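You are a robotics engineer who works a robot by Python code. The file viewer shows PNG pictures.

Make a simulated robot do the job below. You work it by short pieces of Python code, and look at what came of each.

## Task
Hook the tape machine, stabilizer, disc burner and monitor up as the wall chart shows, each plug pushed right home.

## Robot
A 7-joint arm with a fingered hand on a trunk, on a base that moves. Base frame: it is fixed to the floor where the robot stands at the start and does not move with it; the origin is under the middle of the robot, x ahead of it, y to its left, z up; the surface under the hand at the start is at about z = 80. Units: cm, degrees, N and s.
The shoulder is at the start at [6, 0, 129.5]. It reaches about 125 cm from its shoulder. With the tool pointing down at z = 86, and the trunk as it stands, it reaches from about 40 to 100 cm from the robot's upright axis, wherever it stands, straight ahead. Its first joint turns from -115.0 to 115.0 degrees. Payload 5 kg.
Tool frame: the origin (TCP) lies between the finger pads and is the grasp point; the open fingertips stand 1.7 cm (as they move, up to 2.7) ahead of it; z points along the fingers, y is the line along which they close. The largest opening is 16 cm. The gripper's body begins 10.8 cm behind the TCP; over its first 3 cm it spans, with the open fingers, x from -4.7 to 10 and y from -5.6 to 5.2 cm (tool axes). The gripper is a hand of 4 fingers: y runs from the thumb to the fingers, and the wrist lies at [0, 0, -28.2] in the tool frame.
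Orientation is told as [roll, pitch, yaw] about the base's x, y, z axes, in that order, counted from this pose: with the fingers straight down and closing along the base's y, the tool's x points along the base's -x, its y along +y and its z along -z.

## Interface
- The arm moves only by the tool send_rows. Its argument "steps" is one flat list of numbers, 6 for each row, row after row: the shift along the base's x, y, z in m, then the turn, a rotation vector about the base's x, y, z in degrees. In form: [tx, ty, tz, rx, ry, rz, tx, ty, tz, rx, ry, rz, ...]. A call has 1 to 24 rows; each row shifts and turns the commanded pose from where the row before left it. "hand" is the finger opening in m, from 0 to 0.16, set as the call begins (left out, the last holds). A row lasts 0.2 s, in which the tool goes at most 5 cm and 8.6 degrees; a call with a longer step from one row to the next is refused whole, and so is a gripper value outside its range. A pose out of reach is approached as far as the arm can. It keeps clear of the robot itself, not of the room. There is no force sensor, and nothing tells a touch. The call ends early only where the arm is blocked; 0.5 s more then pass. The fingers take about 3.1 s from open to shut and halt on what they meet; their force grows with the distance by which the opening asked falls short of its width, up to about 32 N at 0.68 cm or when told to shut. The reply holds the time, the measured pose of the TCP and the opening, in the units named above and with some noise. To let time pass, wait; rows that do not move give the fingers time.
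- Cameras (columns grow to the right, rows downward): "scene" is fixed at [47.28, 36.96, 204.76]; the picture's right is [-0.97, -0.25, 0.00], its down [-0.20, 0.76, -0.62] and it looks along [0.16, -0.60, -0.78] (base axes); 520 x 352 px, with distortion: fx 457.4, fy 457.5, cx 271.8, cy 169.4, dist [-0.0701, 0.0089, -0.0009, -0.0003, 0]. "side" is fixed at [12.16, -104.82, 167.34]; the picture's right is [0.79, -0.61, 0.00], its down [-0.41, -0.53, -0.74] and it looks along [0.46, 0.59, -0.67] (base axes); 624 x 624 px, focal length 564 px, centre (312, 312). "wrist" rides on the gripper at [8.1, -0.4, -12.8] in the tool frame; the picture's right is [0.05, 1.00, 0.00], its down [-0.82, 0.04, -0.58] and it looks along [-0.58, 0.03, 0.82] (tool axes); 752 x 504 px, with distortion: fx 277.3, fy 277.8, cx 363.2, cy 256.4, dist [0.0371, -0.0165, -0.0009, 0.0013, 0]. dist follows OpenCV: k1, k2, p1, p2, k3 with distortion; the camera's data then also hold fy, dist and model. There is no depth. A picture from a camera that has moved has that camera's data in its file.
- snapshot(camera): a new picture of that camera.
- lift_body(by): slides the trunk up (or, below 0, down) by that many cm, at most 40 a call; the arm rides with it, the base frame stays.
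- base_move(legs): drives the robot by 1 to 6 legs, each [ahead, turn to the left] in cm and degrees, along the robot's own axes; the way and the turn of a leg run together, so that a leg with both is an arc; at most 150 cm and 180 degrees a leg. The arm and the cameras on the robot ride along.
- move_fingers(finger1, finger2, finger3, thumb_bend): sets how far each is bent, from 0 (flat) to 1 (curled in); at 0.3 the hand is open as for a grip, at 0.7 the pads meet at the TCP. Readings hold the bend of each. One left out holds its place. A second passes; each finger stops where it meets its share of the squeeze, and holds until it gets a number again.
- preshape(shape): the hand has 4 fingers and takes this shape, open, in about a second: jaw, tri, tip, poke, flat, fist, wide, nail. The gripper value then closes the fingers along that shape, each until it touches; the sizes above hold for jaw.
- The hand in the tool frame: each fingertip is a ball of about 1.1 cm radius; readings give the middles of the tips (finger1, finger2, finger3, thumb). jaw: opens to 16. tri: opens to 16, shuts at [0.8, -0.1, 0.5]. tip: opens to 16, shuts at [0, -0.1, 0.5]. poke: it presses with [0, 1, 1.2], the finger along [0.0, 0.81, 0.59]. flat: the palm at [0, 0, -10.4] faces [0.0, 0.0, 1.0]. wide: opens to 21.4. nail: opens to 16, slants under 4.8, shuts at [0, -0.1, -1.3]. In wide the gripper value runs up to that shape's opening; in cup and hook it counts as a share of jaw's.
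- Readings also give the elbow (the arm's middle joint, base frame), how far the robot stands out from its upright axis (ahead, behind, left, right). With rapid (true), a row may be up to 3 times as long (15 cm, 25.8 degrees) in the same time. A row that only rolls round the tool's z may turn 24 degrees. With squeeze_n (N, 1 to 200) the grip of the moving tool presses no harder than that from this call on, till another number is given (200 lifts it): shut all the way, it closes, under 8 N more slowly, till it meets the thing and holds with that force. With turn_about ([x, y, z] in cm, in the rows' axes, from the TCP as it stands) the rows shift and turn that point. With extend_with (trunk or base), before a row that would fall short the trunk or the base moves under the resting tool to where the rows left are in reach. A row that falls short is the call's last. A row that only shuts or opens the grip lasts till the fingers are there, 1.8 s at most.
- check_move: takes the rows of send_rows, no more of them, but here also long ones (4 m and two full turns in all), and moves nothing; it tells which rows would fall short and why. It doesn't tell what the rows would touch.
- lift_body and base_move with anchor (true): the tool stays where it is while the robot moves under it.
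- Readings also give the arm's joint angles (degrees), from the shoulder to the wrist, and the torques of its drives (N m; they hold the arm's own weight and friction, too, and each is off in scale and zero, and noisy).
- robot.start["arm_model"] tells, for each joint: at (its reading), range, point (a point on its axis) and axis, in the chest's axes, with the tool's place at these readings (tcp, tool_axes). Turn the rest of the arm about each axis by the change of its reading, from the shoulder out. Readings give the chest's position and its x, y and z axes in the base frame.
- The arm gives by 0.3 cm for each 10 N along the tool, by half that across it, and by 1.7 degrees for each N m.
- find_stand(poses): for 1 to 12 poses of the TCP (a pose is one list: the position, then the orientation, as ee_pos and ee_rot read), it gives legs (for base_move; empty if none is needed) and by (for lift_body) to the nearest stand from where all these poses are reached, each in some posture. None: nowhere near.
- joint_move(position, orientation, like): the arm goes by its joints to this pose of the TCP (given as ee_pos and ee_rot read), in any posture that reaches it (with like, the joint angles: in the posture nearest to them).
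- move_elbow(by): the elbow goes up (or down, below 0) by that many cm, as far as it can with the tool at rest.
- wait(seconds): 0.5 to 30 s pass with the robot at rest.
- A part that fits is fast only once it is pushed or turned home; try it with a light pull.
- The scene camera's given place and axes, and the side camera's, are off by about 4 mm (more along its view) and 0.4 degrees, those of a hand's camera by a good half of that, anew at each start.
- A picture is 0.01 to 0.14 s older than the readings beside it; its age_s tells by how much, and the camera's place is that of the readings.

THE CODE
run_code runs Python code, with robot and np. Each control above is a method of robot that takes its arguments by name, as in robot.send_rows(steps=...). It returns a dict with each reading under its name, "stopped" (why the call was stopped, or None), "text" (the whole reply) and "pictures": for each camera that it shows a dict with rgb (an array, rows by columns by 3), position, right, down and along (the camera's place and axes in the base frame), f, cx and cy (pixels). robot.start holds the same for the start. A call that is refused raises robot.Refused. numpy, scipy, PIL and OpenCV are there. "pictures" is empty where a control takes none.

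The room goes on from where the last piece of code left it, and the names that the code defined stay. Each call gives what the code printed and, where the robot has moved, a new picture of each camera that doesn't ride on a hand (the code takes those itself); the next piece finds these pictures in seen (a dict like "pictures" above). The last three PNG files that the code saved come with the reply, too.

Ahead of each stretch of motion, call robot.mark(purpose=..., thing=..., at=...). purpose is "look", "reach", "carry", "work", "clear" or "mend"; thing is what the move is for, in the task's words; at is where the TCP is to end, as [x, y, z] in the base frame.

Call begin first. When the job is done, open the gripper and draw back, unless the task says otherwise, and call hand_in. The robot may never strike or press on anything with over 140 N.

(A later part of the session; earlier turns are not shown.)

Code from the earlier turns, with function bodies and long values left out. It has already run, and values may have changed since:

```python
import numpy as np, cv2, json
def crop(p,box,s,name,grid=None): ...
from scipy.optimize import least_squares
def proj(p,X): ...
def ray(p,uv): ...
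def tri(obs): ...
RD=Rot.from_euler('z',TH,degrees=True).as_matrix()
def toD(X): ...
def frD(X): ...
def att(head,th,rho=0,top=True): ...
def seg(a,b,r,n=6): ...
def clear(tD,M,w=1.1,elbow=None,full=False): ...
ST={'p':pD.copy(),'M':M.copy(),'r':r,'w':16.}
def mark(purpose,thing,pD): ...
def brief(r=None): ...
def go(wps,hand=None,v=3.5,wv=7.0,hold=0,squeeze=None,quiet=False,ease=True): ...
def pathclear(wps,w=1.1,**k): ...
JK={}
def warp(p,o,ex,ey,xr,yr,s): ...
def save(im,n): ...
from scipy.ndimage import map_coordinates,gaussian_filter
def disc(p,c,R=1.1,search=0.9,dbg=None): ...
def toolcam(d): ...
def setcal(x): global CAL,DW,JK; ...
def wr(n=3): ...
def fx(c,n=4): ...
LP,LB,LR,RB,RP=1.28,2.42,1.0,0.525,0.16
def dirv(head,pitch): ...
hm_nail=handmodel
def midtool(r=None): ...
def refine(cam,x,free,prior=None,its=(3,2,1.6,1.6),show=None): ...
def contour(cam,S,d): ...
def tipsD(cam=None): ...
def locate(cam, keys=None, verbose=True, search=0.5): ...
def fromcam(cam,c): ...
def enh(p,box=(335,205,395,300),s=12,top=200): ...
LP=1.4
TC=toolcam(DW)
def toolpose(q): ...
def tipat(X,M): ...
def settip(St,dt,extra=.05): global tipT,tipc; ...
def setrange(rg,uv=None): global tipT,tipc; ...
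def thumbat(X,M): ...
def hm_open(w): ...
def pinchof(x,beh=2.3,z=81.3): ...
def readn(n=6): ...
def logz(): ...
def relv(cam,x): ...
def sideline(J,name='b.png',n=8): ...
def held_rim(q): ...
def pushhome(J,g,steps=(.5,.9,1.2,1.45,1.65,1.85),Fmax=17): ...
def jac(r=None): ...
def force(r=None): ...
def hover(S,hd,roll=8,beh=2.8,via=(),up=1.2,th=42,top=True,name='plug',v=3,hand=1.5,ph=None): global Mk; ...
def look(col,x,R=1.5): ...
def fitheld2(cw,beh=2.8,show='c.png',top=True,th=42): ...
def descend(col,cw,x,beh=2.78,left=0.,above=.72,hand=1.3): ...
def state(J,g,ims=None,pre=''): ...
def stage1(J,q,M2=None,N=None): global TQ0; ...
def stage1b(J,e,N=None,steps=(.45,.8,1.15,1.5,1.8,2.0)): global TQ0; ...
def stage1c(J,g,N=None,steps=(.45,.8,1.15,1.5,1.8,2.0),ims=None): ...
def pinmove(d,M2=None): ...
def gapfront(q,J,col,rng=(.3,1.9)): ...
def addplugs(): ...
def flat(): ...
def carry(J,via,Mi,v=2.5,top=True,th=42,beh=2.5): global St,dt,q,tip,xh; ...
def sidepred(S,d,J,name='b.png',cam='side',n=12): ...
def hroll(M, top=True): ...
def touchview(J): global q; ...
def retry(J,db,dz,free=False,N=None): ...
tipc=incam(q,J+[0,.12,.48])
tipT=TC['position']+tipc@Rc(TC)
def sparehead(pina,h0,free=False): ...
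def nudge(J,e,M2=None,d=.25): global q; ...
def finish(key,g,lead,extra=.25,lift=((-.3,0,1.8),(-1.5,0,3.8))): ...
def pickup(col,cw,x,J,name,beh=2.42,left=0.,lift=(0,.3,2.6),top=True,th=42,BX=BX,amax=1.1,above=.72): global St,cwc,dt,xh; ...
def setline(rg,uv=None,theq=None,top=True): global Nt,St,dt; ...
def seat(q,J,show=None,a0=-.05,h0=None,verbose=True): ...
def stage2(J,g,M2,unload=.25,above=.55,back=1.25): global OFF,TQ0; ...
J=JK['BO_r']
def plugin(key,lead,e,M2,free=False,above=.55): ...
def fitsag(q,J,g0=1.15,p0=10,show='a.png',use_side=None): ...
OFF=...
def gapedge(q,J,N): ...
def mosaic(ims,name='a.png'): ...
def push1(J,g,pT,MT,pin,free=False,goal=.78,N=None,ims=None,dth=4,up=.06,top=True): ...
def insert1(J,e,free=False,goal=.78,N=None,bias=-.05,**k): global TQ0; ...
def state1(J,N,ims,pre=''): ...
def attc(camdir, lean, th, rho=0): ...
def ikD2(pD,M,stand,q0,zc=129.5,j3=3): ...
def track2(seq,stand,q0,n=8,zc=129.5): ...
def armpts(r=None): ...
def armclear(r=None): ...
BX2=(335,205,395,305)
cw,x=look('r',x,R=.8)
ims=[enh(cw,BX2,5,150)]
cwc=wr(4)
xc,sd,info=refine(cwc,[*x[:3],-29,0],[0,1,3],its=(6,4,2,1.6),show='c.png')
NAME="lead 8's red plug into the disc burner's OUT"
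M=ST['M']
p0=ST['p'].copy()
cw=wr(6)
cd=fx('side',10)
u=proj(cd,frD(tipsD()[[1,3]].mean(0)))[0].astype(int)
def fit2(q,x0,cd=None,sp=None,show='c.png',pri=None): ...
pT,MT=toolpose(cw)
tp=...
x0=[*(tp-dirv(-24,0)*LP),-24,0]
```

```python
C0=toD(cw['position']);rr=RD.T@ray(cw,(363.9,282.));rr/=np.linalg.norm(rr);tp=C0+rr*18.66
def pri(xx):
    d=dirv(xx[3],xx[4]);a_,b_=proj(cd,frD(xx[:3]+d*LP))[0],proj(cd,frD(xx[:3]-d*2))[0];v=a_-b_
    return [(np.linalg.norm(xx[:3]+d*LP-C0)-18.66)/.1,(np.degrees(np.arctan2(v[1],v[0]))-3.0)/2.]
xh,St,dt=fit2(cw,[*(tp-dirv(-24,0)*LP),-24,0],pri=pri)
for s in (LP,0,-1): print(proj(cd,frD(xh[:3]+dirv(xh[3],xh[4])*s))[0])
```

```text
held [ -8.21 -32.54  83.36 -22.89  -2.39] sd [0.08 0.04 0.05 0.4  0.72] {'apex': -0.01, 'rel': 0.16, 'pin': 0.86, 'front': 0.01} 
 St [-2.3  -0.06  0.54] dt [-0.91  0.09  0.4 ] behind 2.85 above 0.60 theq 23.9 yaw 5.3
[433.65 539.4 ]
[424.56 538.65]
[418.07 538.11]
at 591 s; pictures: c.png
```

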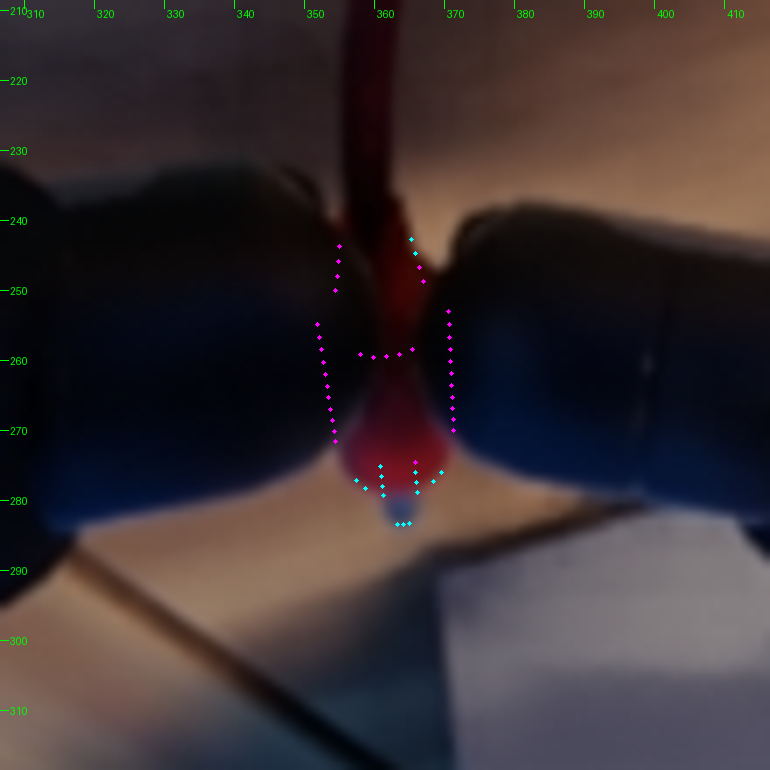

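```python
settip(St,dt,0);m_=midtool();Nt2=St-dt*((St-m_)@dt);Nt=Nt2.copy();print(Nt,tipT)
def predcam(p,M):
    c=dict(TC);c['position']=frD(p+M@TC['position']);Rm=RD@M
    for k in('right','down','along'): c[k]=Rm@np.array(TC[k])
    return c
Mi=att(-1,23.5,6,False);p,_=tipat(J+[-.8,0,.5],Mi);c=predcam(p+OFF,Mi)
im=np.clip((cw['rgb']/150.)**.6*255,0,255).astype(np.uint8).copy()
for k,v in JK.items():
    if (frD(v)-c['position'])@c['along']<3: continue
    an=np.linspace(0,2*np.pi,30);U=proj(c,np.array([frD(v+[0,1.1*np.cos(t),1.1*np.sin(t)]) for t in an]))
    if np.abs(U).max()<2000: cv2.polylines(im,[np.round(U).astype(np.int32)],True,(0,255,0),1);cv2.putText(im,k,tuple(U[0].astype(int)),0,.4,(255,255,0))
save(cv2.resize(im,None,fx=1.6,fy=1.6),'a.png');print(clear(p+OFF,Mi,w=.3,full=True))
import dis;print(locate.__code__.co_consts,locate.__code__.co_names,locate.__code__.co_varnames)
```

```text
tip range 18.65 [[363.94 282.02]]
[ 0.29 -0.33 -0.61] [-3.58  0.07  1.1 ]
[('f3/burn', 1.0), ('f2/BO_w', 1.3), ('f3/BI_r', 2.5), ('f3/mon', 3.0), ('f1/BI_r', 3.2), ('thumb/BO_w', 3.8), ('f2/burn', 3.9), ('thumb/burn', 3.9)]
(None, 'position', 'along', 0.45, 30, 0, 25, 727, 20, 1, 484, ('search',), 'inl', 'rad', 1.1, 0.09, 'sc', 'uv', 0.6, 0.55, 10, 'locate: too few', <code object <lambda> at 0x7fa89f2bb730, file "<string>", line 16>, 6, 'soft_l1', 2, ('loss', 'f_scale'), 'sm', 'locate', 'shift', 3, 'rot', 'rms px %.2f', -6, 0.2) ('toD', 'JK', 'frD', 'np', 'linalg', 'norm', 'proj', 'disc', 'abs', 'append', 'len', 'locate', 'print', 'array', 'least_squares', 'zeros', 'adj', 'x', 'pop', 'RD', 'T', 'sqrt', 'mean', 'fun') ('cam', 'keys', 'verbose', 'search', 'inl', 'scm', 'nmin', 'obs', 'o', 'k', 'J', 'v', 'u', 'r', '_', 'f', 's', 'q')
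at 591 s; pictures: a.png
```

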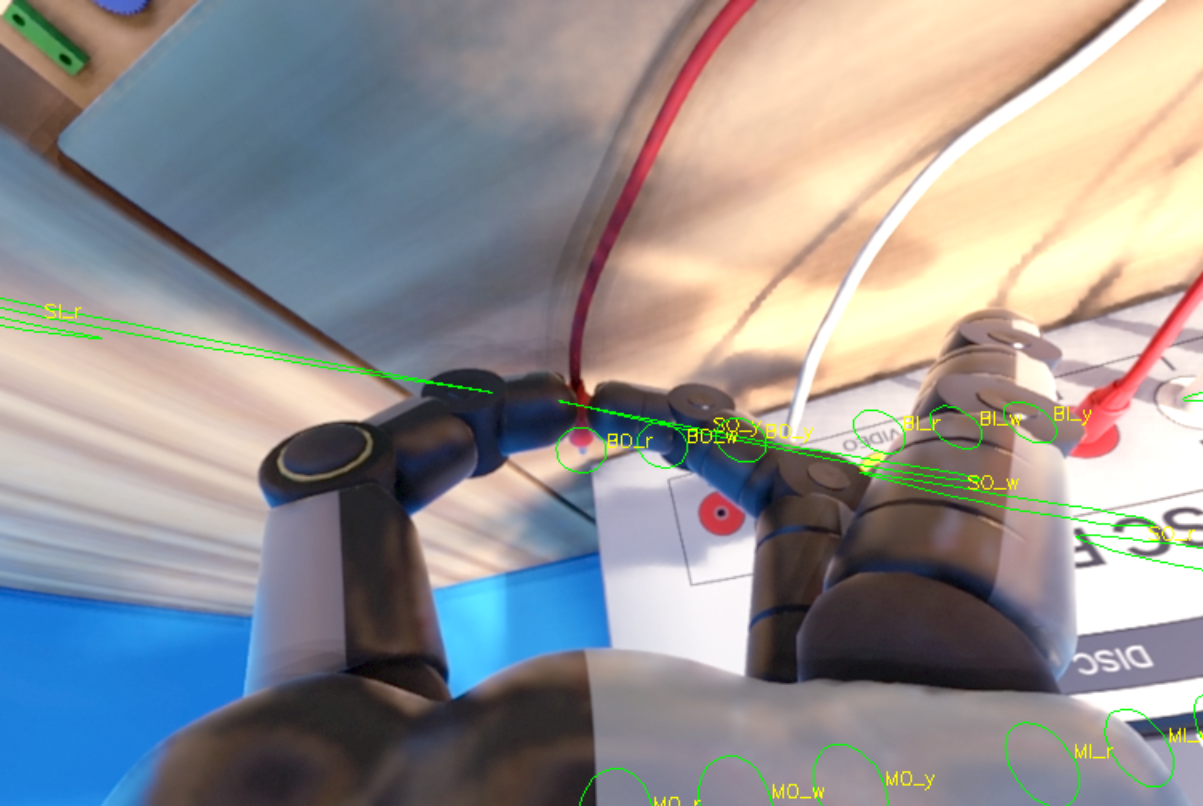

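```python
def ringpts(q,c,search=.7,R=1.1,bad=None):
    s=20;h=2.4
    im=warp(q,c,[0,-1,0],[0,0,-1],(-h,h),(-h,h),s).astype(float);g=[gaussian_filter(im[...,k],1.0) for k in range(3)]
    ang=np.linspace(0,2*np.pi,72,endpoint=False);ca,sa=np.cos(ang),np.sin(ang)
    samp=lambda x,y:np.stack([map_coordinates(k,[(y+h)*s,(x+h)*s],order=1,mode='nearest') for k in g],-1)
    def vis(x,y,m=.3):
        if bad is None: return np.ones(72,bool)
        ok=np.ones(72,bool)
        for r in (R-m,R+m):
            U=proj(q,np.array([frD(c+[0,-(x+r*u),-(y+r*v)]) for u,v in zip(ca,sa)]));ok&=~bad(U)
        return ok
    ok=vis(0,0,.35);gx=np.arange(-search,search+.01,.08);X,Y=np.meshgrid(gx,gx);X=X.ravel()[:,None];Y=Y.ravel()[:,None]
    if ok.sum()<14: return None
    d=(samp(X+(R-.2)*ca,Y+(R-.2)*sa)-samp(X+(R+.2)*ca,Y+(R+.2)*sa))[:,ok]
    sc=np.linalg.norm(d.mean(1),axis=-1);i=sc.argmax();x,y=X[i,0],Y[i,0];dv=d[i].mean(0);dv/=np.linalg.norm(dv)+1e-9
    rr=np.arange(R-.3,R+.3,.02)
    for it in range(2):
        pr=samp(x+rr[None]*ca[:,None],y+rr[None]*sa[:,None])@dv
        gr=-np.gradient(pr,axis=1);wt=np.maximum(gr-0.5*gr.max(1,keepdims=True),0)
        re=(wt*rr).sum(1)/(wt.sum(1)+1e-9);st=pr[:,0]-pr[:,-1];ok=vis(x,y,.2);ok&=st>0.4*np.percentile(st[ok],75)
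        if ok.sum()<12: return None
        ex,ey=x+re*ca,y+re*sa
        f=least_squares(lambda v:np.r_[(np.hypot(ex-v[0],ey-v[1])-v[2])[ok],(v[2]-RING)*6],[x,y,R],loss='cauchy',f_scale=.03);x,y,rad=f.x
    good=ok&(np.abs(np.hypot(ex-x,ey-y)-rad)<.07)
    U=proj(q,np.array([frD(c+[0,-u,-v]) for u,v in zip(ex[good],ey[good])]))
    return dict(X=c+[0,-x,-y],rad=rad,n=int(good.sum()),U=U,sc=sc[i])
RING=1.1
def handbad(q,plug=True):
    t=np.array(q['rd']['fingertips']);TCq=toolcam(DW);cs_=[]
    m=hm_nail((t[1,1]-t[3,1])-2.35);pts=np.vstack([m['thumb'],m['f2'],seg(t[0],[3,4,-11.5],1.25,14),seg(t[2],[-3,4,-11.5],1.25,14)])
    pts=np.array([p for p in pts if p[3]>.5])
    if plug: pts=np.vstack([pts,[[*(St+dt*s),.56] for s in np.arange(-2.4,-.3,.2)],[[*(St+dt*s),.25] for s in np.arange(0,1.41,.2)]])
    uv=proj(TCq,pts[:,:3]);rad=pts[:,3]*277/((pts[:,:3]-TCq['position'])@np.array(TCq['along']))+1
    return lambda U:(np.linalg.norm(U[:,None]-uv[None],axis=-1)<rad[None]).any(1)|(U[:,1]>402)
def loc2(q,keys,off=np.zeros(3),sig=(.3,.3,.3),plug=True,search=.7,verbose=True,show=None):
    q0=dict(q);q0.pop('sm',None);q0['position']=np.array(q['position'])+RD@off;bad=handbad(q,plug);ob=[]
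    for k in keys:
        r=ringpts(q0,JK[k],search,bad=bad)
        if r is not None and r['n']>=14 and r['sc']>12: ob.append((k,r))
    def cam(v): c=dict(q0);c['position']=q0['position']+RD@v;return c
    def f(v):
        c=cam(v);C=toD(c['position']);out=[]
        for k,r in ob:
            D=np.array([RD.T@ray(c,u) for u in r['U']]) if 'D' not in r else r['D'];r['D']=D;X=C+D*((JK[k][0]-C[0])/D[:,0])[:,None]
            out+=list((np.linalg.norm(X-JK[k],axis=1)-RING)/.03/np.sqrt(len(X)/12))
        return np.r_[out,v/np.array(sig)]
    s=least_squares(f,np.zeros(3));c=cam(s.x)
    if verbose: print('rings',[(k,r['n'],round(r['rad'],3),round(r['sc'])) for k,r in ob],'off',off+s.x,'rms %.2f'%np.sqrt(np.mean(s.fun**2)))
    c['off']=off+s.x;c['ob']=ob
    if show:
        im=np.clip((q['rgb']/170.)**.7*255,0,255).astype(np.uint8);im=cv2.resize(im,None,fx=2,fy=2,interpolation=cv2.INTER_CUBIC)
        for k,r in ob:
            for u in r['U']: cv2.circle(im,tuple(np.round((u+.5)*2).astype(int)),1,(0,255,0),-1)
        save(im[300:850],show)
    return c
q=loc2(cw,['BO_r','BI_r','BI_w'],show='a.png')
for c_ in (cwc,): loc2(c_,['BO_r','BI_r','BI_w'])
```

```text
rings [('BO_r', 49, np.float64(1.091), 103), ('BI_r', 31, np.float64(1.102), 110), ('BI_w', 14, np.float64(1.1), 63)] off [-0.91  0.09  0.07] rms 6.16
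rings [('BO_r', 48, np.float64(1.077), 100), ('BI_r', 61, np.float64(1.097), 124)] off [-0.34 -0.04 -0.27] rms 0.46
at 591 s; pictures: a.png
```

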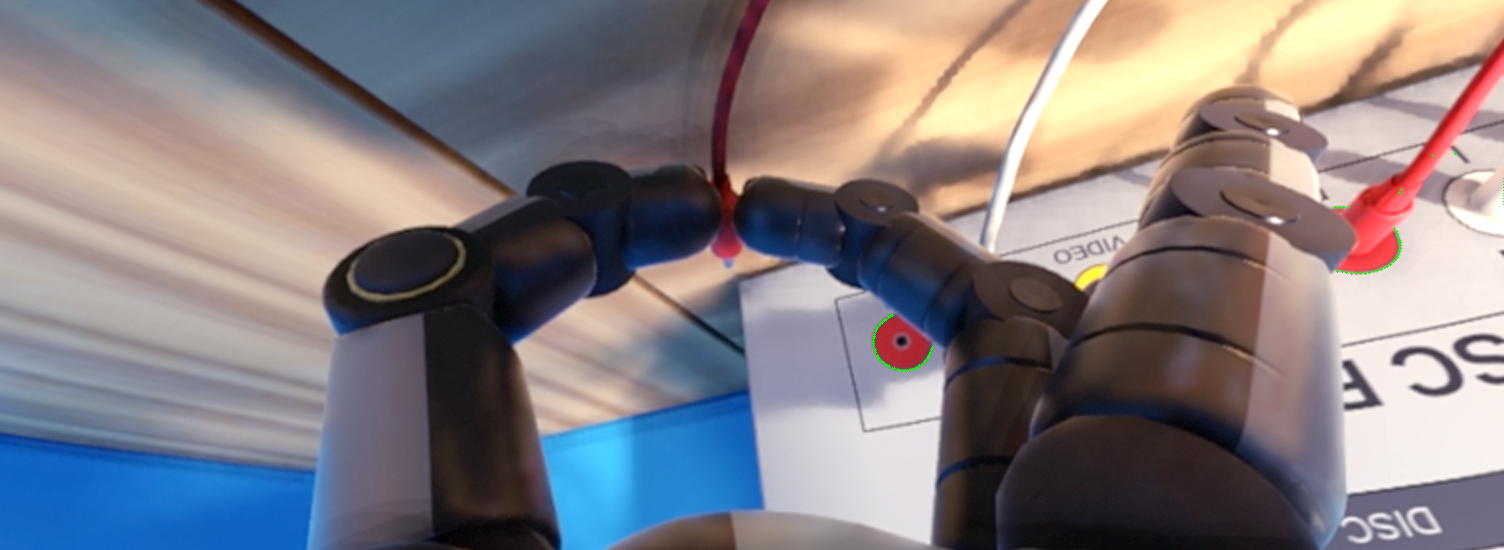

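```python
q=loc2(cw,['BO_r','BI_r']);KO=q['off'].copy()
tp=fromcam(q,tipc);print('tip',tp,'side px',proj(cd,frD(tp))[0],'seen (433.4,541)')
for rg in (18.3,18.5,18.65,18.8,19.0):
    print(rg,proj(cd,frD(fromcam(q,tipc/np.linalg.norm(tipc)*rg)))[0])
for k in ('BO_r','BO_y','MO_r'):
    try:
        r_=disc(cd,JK[k],search=.6);print(k,r_['X']-JK[k],r_['uv']-proj(cd,frD(JK[k]))[0],r_['inl'])
    except Exception as e: print(k,e)
```

```text
rings [('BO_r', 49, np.float64(1.091), 103), ('BI_r', 31, np.float64(1.102), 110)] off [-0.25  0.03 -0.23] rms 0.46
tip [ -7.17 -33.06  83.07] side px [431.93 540.46] seen (433.4,541)
18.3 [430.09 539.83]
18.5 [431.15 540.2 ]
18.65 [431.95 540.47]
18.8 [432.74 540.74]
19.0 [433.8 541.1]
BO_r [ 0.   -0.01  0.  ] [0.04 0.05] 0.8958333333333334
BO_y [ 0.    0.01 -0.07] [-0.09  0.21] 0.7916666666666666
MO_r [ 0.   -0.01  0.02] [ 0.05 -0.04] 0.8958333333333334
at 591 s; pictures: none, as the robot has not moved
```

```python
setrange(18.72);St=tipT-dt*LP
OFF=np.array([-.1,-.05,.2])
Mi=att(-1,23.5,6,False)
wp=[tipat(J+[-3.6,-1.2,.9],att(-11,22.5,6,False)),tipat(J+[-1.0,0,.6],Mi)]
print(pathclear([(p+OFF,M) for p,M in wp],w=.3))
go(wp,v=1.3,wv=4);armclear()
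cw=wr(5);q=loc2(cw,['BO_r'],off=KO,sig=(.1,.3,.3))
def overlay(q,J,name='a.png',box=(330,225,400,320),s=9,top=170):
    im=enh(q,box,s,top).copy();pT,MT=toolpose(q);tip=fromcam(q,tipc)
    for P,c in ((J,(0,255,0)),(tip-MT@dt*.16,(0,255,255))):
        u=proj(q,frD(P))[0];cv2.circle(im,tuple(np.round((u-box[:2]+.5)*s).astype(int)),3,c,-1)
    for k,r in q.get('ob',[]):
        for u in r['U']: cv2.circle(im,tuple(np.round((u-box[:2]+.5)*s).astype(int)),2,(0,255,0),-1)
    U,V,K=contour(q,pT+MT@St,MT@dt)
    for u in U: cv2.circle(im,tuple(np.round((u-box[:2]+.5)*s).astype(int)),1,(255,0,255),-1)
    save(im,name);print('to hole',J-tip);return tip
tip=overlay(q,J);pT,MT=toolpose(q);sidepred(pT+MT@St,MT@dt,J)
```

```text
(6, [('f3/burn', 1.2), ('f2/BO_w', 1.6), ('f3/BI_r', 2.6), ('thumb/table', 3.0), ('f3/BO_w', 3.1), ('f2/table', 3.2)])
t 592.7 tcp [ -5.09 -28.9   84.98] err [-0.07  0.04  0.3 ] rot err [ 0.24 -0.05 -0.68] w 12.48 stop None
  q [-42.3, 90.2, -48.9, 100.5, -55.2, -62.0, -21.4] tq [-0.26, -44.49, -13.41, 1.01, 0.86, -0.58, -0.01] 
  tips [[3.0, 12.06, -1.1], [0.01, 0.99, -1.15], [-2.97, 12.48, -1.49], [0.08, -1.6, -1.17]] bend [0.04, 0.75, 0.02, 0.6]
elbow [-14.41   3.55 141.15] wrist [-16.44 -31.38 110.68] j6 pt [-16.33 -31.56 110.64] j5 pt [-12.25  -7.98 130.86] {'mon': 7.7, 'stab': 27.9, 'wall': 30.3}
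rings [('BO_r', 35, np.float64(1.1), 131)] off [-0.25 -0.12 -0.32] rms 0.13
to hole [ 1.01  0.16 -0.6 ]
side px per cm z [ 1.1  -3.29]
at 593 s; pictures: scene, side, a.png, b.png
```

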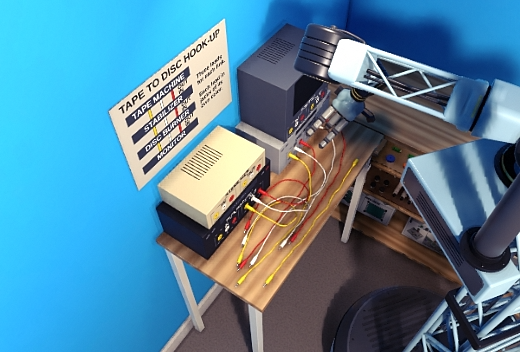

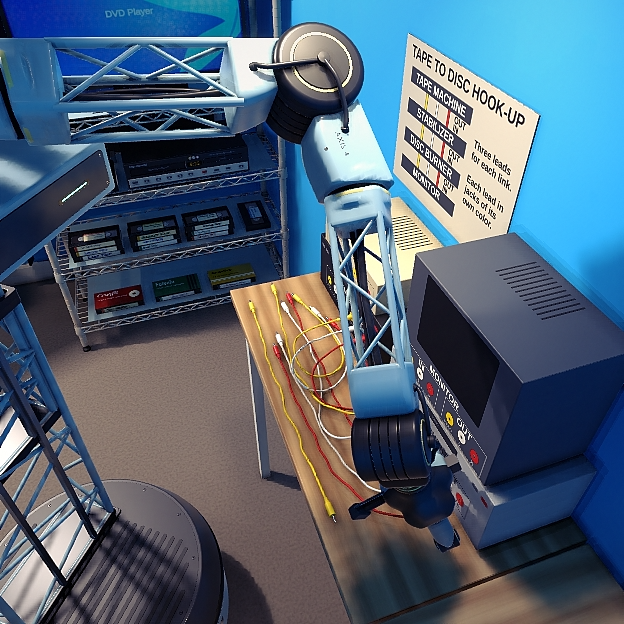

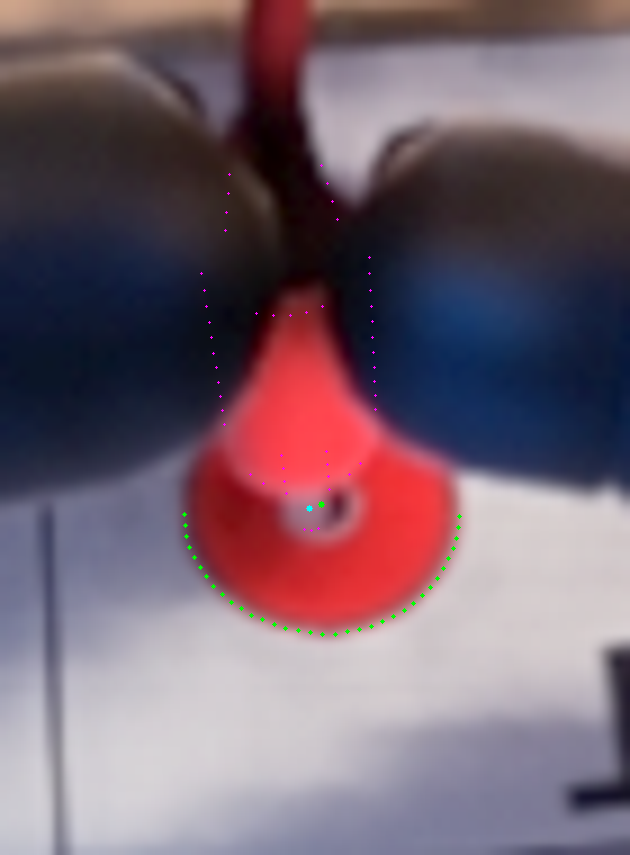

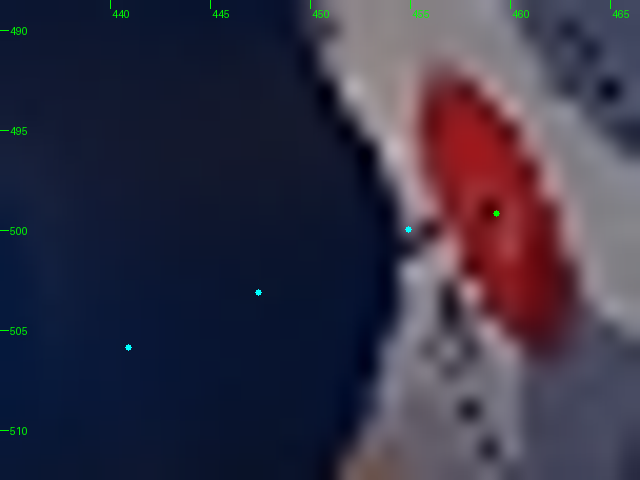

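```python
setrange(18.95,(363.5,282.0));St=tipT-dt*LP;Nt=St-dt*((St-m_)@dt)
KO=q['off'].copy();tip=fromcam(q,tipc);C0=toD(q['position']);rd=(J-C0)/np.linalg.norm(J-C0);e=J-tip;print(e,rd)
mark('work',NAME,ST['p']+e+[1.4,0,0])
go([(ST['p']+e-rd*.3,ST['M'])],v=.25,quiet=True);logz()
cw=wr(5);q=loc2(cw,['BO_r'],off=KO,sig=(.05,.3,.3));tip=overlay(q,J);pT,MT=toolpose(q);sidepred(pT+MT@St,MT@dt,J)
```

```text
[ 0.8   0.18 -0.49] [ 0.9   0.06 -0.44]
err [ 0.15 -0.1   0.37] rot [ 0.23 -0.15 -0.18] tq [-43.9    0.56   0.85  -0.56] z f/t 85.84 85.55 tips [ 0.01  0.99 -1.15] [ 0.08 -1.6  -1.17] w 12.48
rings [('BO_r', 35, np.float64(1.1), 111)] off [-0.25 -0.18 -0.28] rms 0.10
to hole [ 0.15  0.04 -0.17]
side px per cm z [ 1.1  -3.29]
at 594 s; pictures: scene, side, a.png, b.png
```

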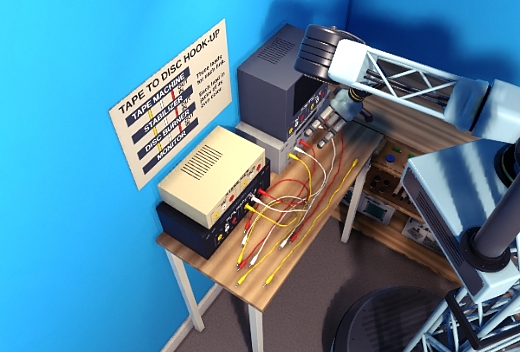

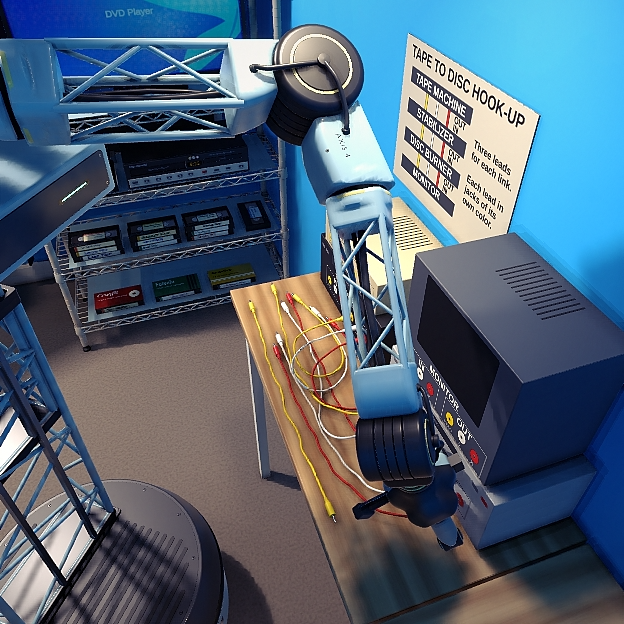

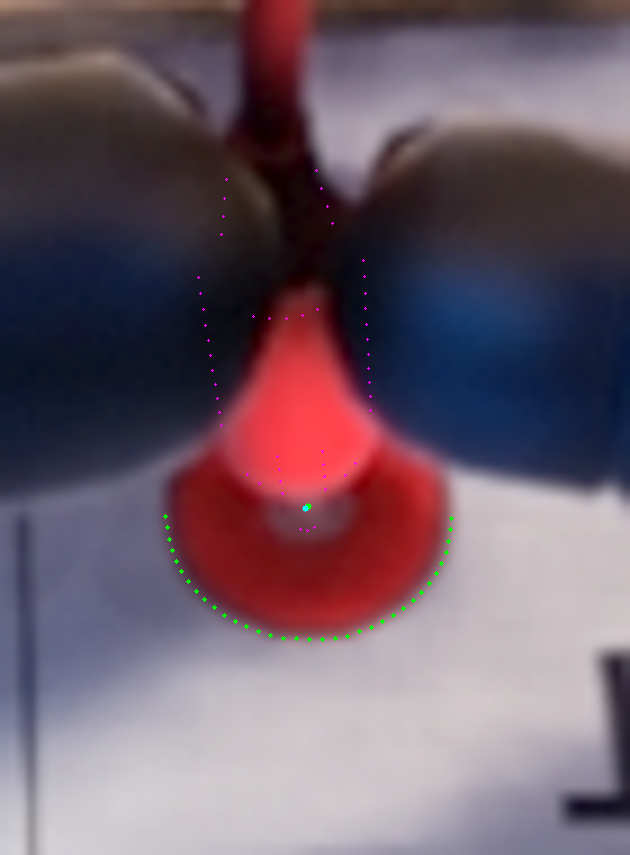

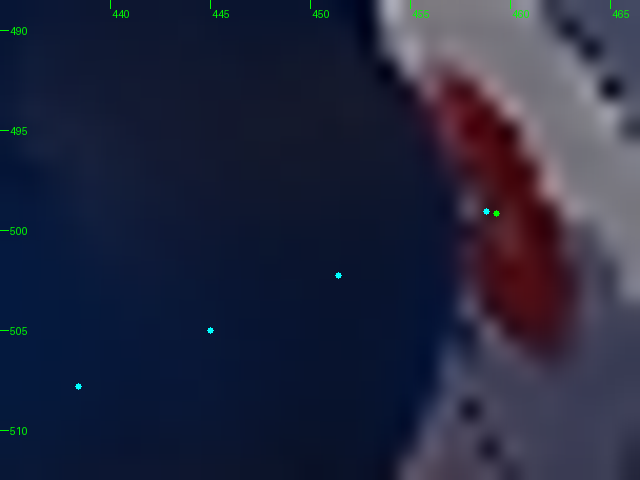

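```python
def force2(r=None):
    r=r or ST['r'];Jv=jac(r)[:6];t=np.array(r['joint torques'])[:6]-TQ6;w=1/np.array([1.,1.2,.8,.7,.2,.2])
    A=np.vstack([Jv*w[:,None],np.eye(3)*[.0,.15,.15]]);return np.round(np.linalg.lstsq(A,np.r_[t*w,0,0,0],rcond=None)[0],1)
def rimrow(q,u0,v0=274,v1=290):
    g=[gaussian_filter(q['rgb'][...,k].astype(float),.5) for k in range(3)];v=np.arange(v0,v1,.1);out=0
    pr=0
    for du in (-4,-3,-2,2,3,4):
        dv=-(7.9-np.sqrt(7.9**2-du**2))*.9;pr=pr+np.stack([map_coordinates(k,[v+dv,np.full(len(v),u0+du)],order=3) for k in g],-1)/6
    gr=np.linalg.norm(np.gradient(pr,axis=0),axis=1)*10;i=gr.argmax();return v[i],gr[i]
def state2(J,key,ims,pre=''):
    global KO
    q=loc2(wr(4),[key],off=KO,sig=(.01,.3,.3),verbose=False,search=.5);pT,MT=toolpose(q);pin=pT+MT@midtool();F=force2();t=ST['r']['fingertips']
    uh=proj(q,frD(J))[0];v,s=rimrow(q,uh[0],272,max(284,uh[1]+9.5))
    gs=np.arange(-.3,1.8,.01);vs=proj(q,np.array([frD(J+[-g_,0,RB]) for g_ in gs]))[:,1];g=gs[np.abs(vs-v).argmin()]
    gk=J[0]-(pT+MT@St)[0]
    print(pre,'F',F,'pinch',pin-J,'nail',(pT+MT@Nt-J)[1:],'sep %.2f'%(t[1][1]-t[3][1]),'rim v %.1f (%.0f) gap vis %.2f kin %.2f'%(v,s,g,gk),'ring n',[r['n'] for k,r in q['ob']])
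    ims.append(enh(q,(335,225,395,315),4,170));return q,pT,MT,pin,F,g,gk
ims=[];KO=q['off'].copy();TQ6=np.array(ST['r']['joint torques'])[:6];M=ST['M'];p0=ST['p'].copy()
state2(J,'BO_r',ims,'before')
M2=att(1,23.5,6,False);p1=p0+rd*.3;p2=p1+M@tipT+[.33,0,-.02]-M2@tipT
go([(p1,M),(p2,M2)],v=.2,wv=1.5,quiet=True)
r_=state2(J,'BO_r',ims,'in');mosaic(ims)
```

```text
before F [0. 0. 0.] pinch [-4.65 -0.37  0.89] nail [-0.36  0.15] sep 2.59 rim v 279.8 (39) gap vis 1.19 kin 1.54 ring n [35]
in F [ 4.8 -0.9  0. ] pinch [-4.   -0.5   0.74] nail [-0.48 -0.02] sep 2.59 rim v 278.7 (38) gap vis 1.09 kin 0.92 ring n [32]
at 596 s; pictures: scene, side, a.png
```

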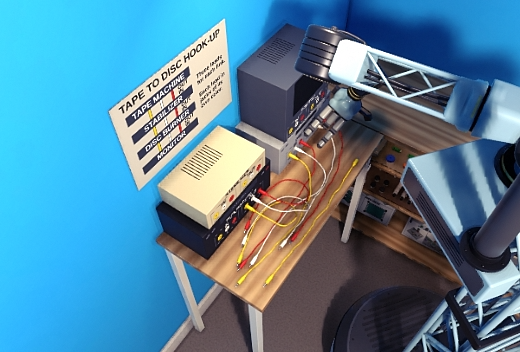

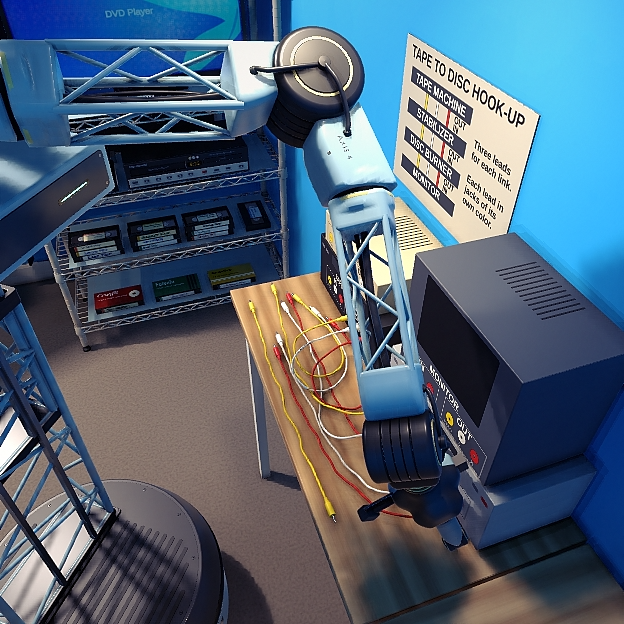

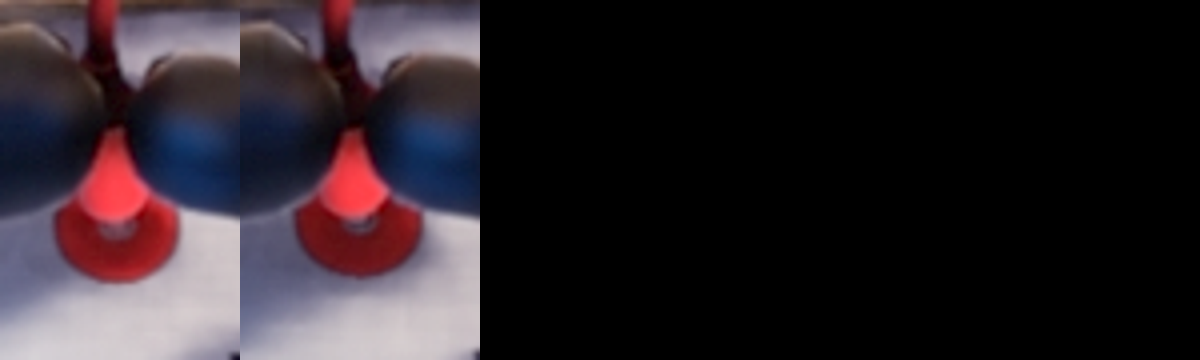

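```python
def sparehead2(pina,h0,free=False,m=.15):
    th=np.radians(hroll(ST['M'],False)[1]);return h0 if free else max(h0,np.degrees(np.arcsin(np.clip((pina+3*np.cos(th)+1.1+m+.36)/12.7,-1,1))))
q,pT,MT,pin,F,g,gk=r_
c=np.array([.25,.36,0.03]);h=sparehead2(pin[0]+c[0]+.05,1);M=att(h,23.5,6,False);print(h)
go([(ST['p']+ST['M']@Nt+c-M@Nt,M)],v=.2,wv=1.5,quiet=True)
r_=state2(J,'BO_r',ims,'push');mosaic(ims);armclear()
```

```text
1.4224884200248775
push F [3.4 5.  1. ] pinch [-3.77 -0.37  0.82] nail [-0.32  0.06] sep 2.65 rim v 278.9 (44) gap vis 0.73 kin 0.73 ring n [30]
elbow [-14.75   3.53 140.52] wrist [-14.5  -31.71 110.29] j6 pt [-14.56 -31.74 110.34] j5 pt [-11.69  -8.07 130.66] {'mon': 5.9, 'stab': 27.6, 'wall': 29.7}
at 597 s; pictures: scene, side, a.png
```

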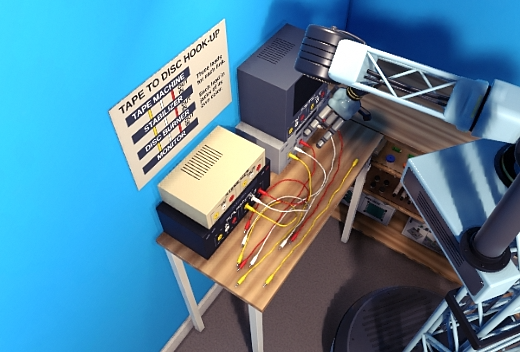

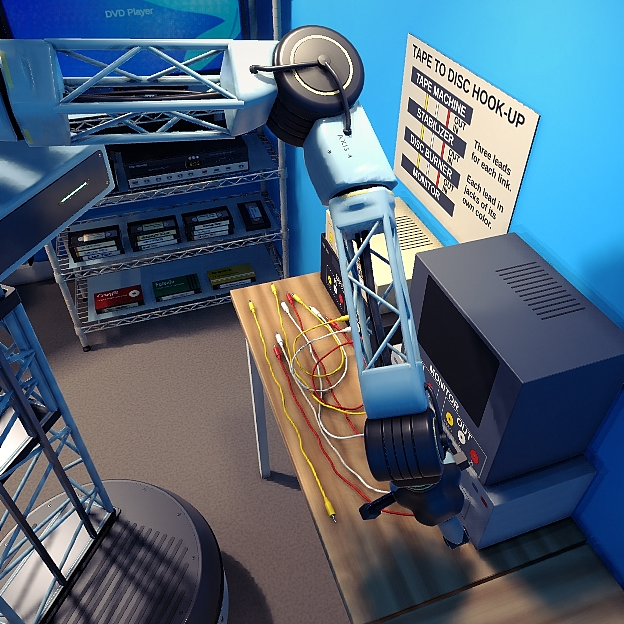

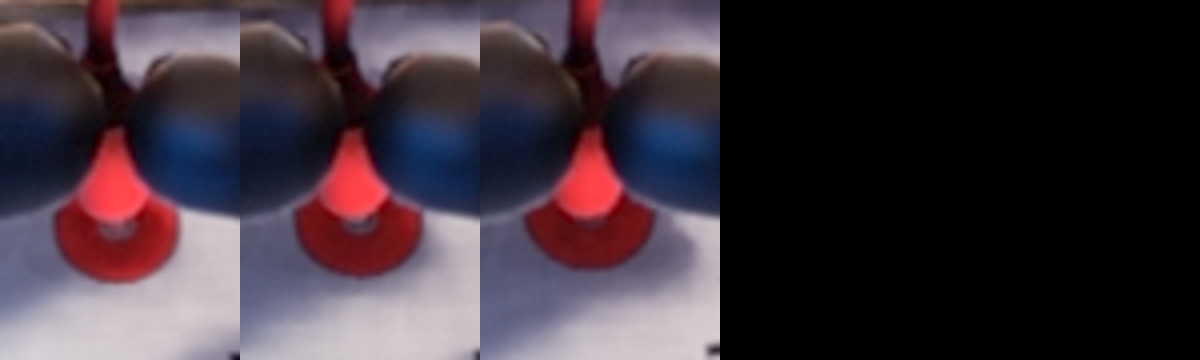

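```python
for i in range(3):
    q,pT,MT,pin,F,g,gk=r_
    n=pT+MT@Nt-J;c=np.array([.3,np.clip(-n[1]*.6,-.2,.2),np.clip(-n[2]*.6,-.1,.1)]);h=sparehead2(pin[0]+c[0],1);M=att(h,23.5,6,False)
    go([(ST['p']+ST['M']@Nt+c-M@Nt,M)],v=.2,wv=1.5,quiet=True)
    r_=state2(J,'BO_r',ims,'push h%.1f'%h)
    if r_[4][0]>14 or r_[5]<.1: break
mosaic(ims);armclear()
```

```text
push h2.5 F [10.4  5.4 -1.2] pinch [-3.8  -0.41  0.84] nail [-0.36  0.08] sep 2.65 rim v 279.0 (42) gap vis 0.74 kin 0.77 ring n [31]
push h2.3 F [12.9  5.9 -0.6] pinch [-3.7  -0.22  0.81] nail [-0.18  0.05] sep 2.65 rim v 279.2 (43) gap vis 0.67 kin 0.66 ring n [30]
push h2.8 F [17.2  6.5 -2.7] pinch [-3.52 -0.18  0.76] nail [-0.14  0.  ] sep 2.65 rim v 279.4 (43) gap vis 0.56 kin 0.49 ring n [29]
elbow [-14.7    3.74 140.1 ] wrist [-14.44 -31.79 110.35] j6 pt [-14.38 -31.7  110.24] j5 pt [-11.72  -7.82 130.35] {'mon': 5.8, 'stab': 27.2, 'wall': 29.7}
at 599 s; pictures: scene, side, a.png
```

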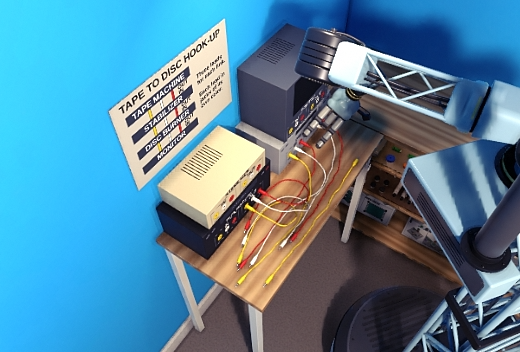

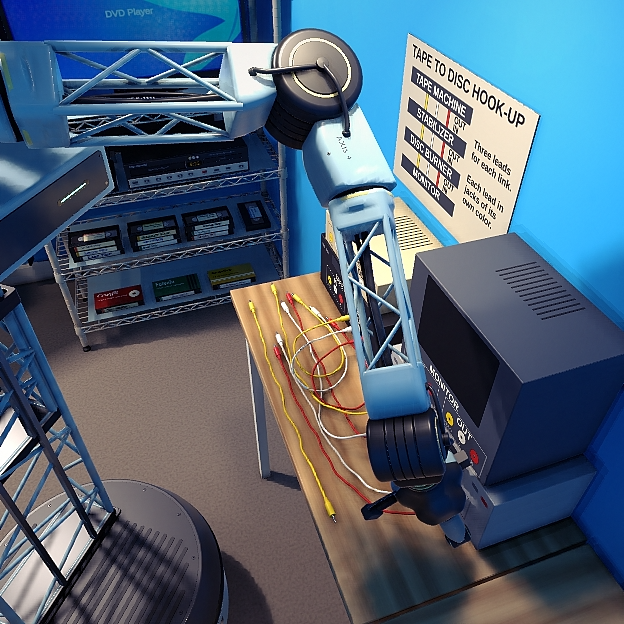

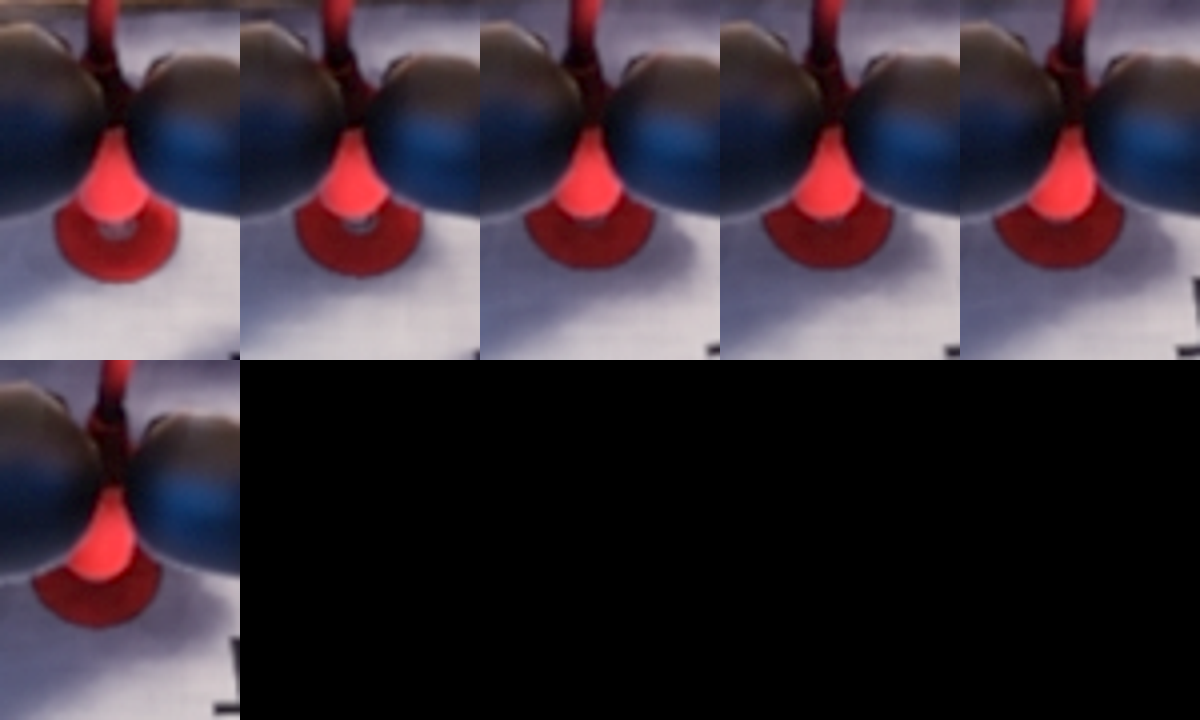

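```python
q,pT,MT,pin,F,g,gk=r_
brief();print(hroll(MT,False),TQ6)
print([pT+MT@np.array(t) for t in ST['r']['fingertips']]);print(clear(pT,MT,w=.3,full=True))
save(enh(q,(250,200,680,420),3,170),'a.png')
```

```text
t 599.1 tcp [ -3.35 -28.64  84.61] err [-0.59 -0.62  0.53] rot err [ 0.24  0.16 -1.1 ] w 12.57 stop None
  q [-42.4, 91.0, -49.5, 97.5, -57.0, -62.1, -21.0] tq [-9.72, -53.97, -9.76, -11.12, 3.4, -3.35, -0.3] 
  tips [[3.0, 12.12, -1.15], [-0.04, 0.99, -1.2], [-2.97, 12.47, -1.64], [0.0, -1.66, -1.13]] bend [0.03, 0.75, 0.01, 0.6]
[ 1.48 23.34  6.21] [ -0.88 -43.9  -13.87   0.56   0.85  -0.56]
[array([ -6.95, -16.77,  85.58]), array([ -3.89, -27.89,  85.61]), array([ -1.67, -16.59,  88.41]), array([ -3.83, -30.52,  85.25])]
[('f2/BO_w', 0.2), ('f3/burn', 0.2), ('f3/mon', 2.2), ('f3/BI_r', 2.3), ('f1/BI_r', 2.3), ('thumb/burn', 2.4), ('f2/burn', 2.5), ('lug/mon', 2.9)]
at 599 s; pictures: a.png
```

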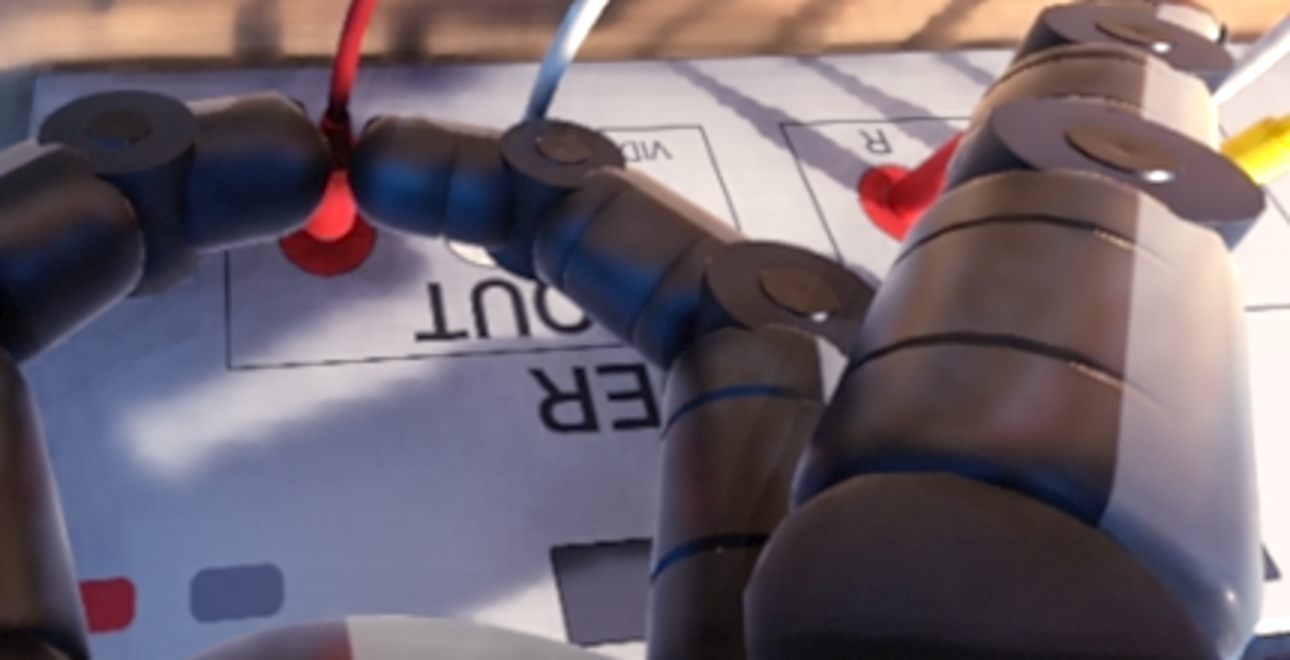

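```python
M=att(5.5,23.5,6,False)
go([(ST['p']+ST['M']@Nt+[.3,-.05,0]-M@Nt,M)],v=.2,wv=1.5,quiet=True)
r_=state2(J,'BO_r',ims,'push');print(ST['r']['joint torques'],ST['r']['fingertips'][2]);mosaic(ims)
```

```text
push F [13.9  5.9 -0.6] pinch [-3.21 -0.19  0.77] nail [-0.11 -0.01] sep 2.72 rim v 278.9 (44) gap vis 0.34 kin 0.19 ring n [19]
[-7.98, -52.82, -10.83, -9.23, 3.02, -3.03, -0.24] [-2.99, 12.67, -1.64]
at 600 s; pictures: scene, side, a.png
```

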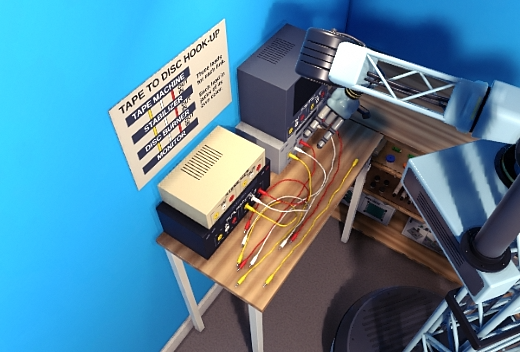

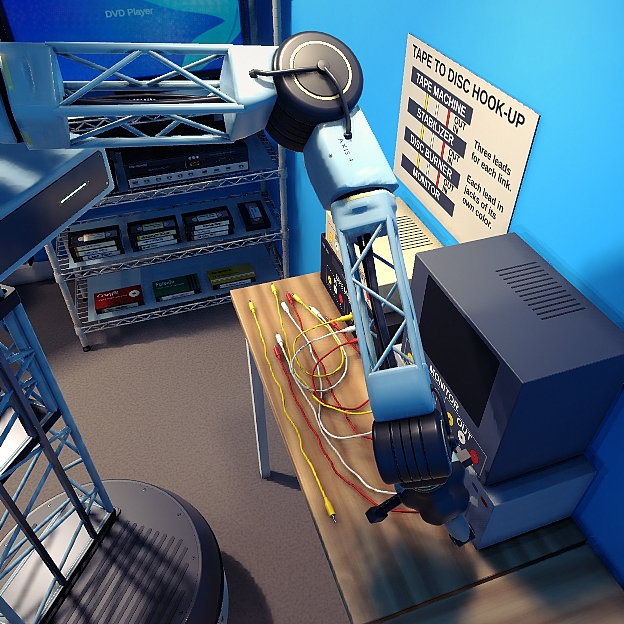

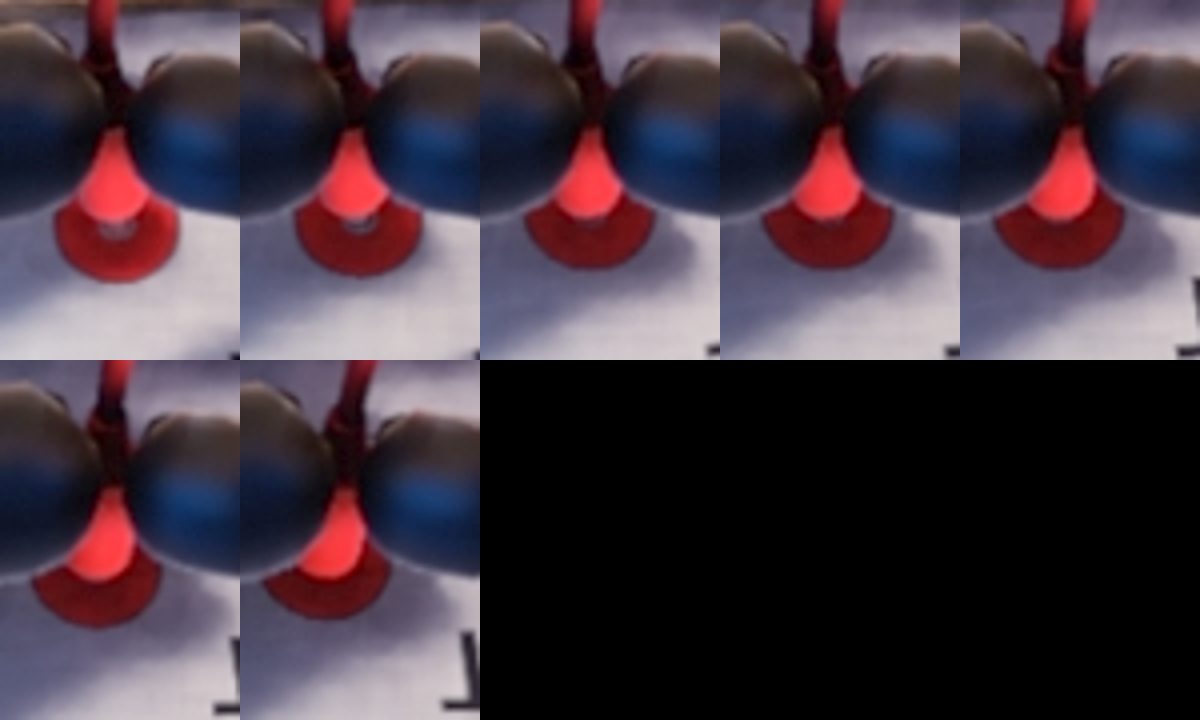

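```python
for i in range(3):
    q,pT,MT,pin,F,g,gk=r_
    h=max(5.5,sparehead2(pin[0]+.25,1)+1.2);M=att(h,23.5,6,False)
    go([(ST['p']+ST['M']@Nt+[.3,0,0]-M@Nt,M)],v=.2,wv=1.5,quiet=True)
    r_=state2(J,'BO_r',ims,'push h%.1f'%h);print(ST['r']['joint torques'][6])
    if r_[4][0]>21: break
mosaic(ims);armclear()
```

```text
push h6.0 F [17.3  4.5 -1.2] pinch [-3.02 -0.2   0.85] nail [-0.11  0.08] sep 2.72 rim v 279.0 (40) gap vis -0.04 kin -0.00 ring n []
-0.21
push h6.8 F [26.6  4.5 -1.1] pinch [-2.98 -0.28  0.65] nail [-0.2  -0.12] sep 2.72 rim v 278.9 (42) gap vis 0.33 kin -0.03 ring n []
-0.29
elbow [-14.68   2.85 139.96] wrist [-13.5  -32.35 110.31] j6 pt [-13.57 -32.32 110.2 ] j5 pt [-11.52  -8.21 130.1 ] {'mon': 5.0, 'stab': 27.1, 'wall': 29.5}
at 601 s; pictures: scene, side, a.png
```

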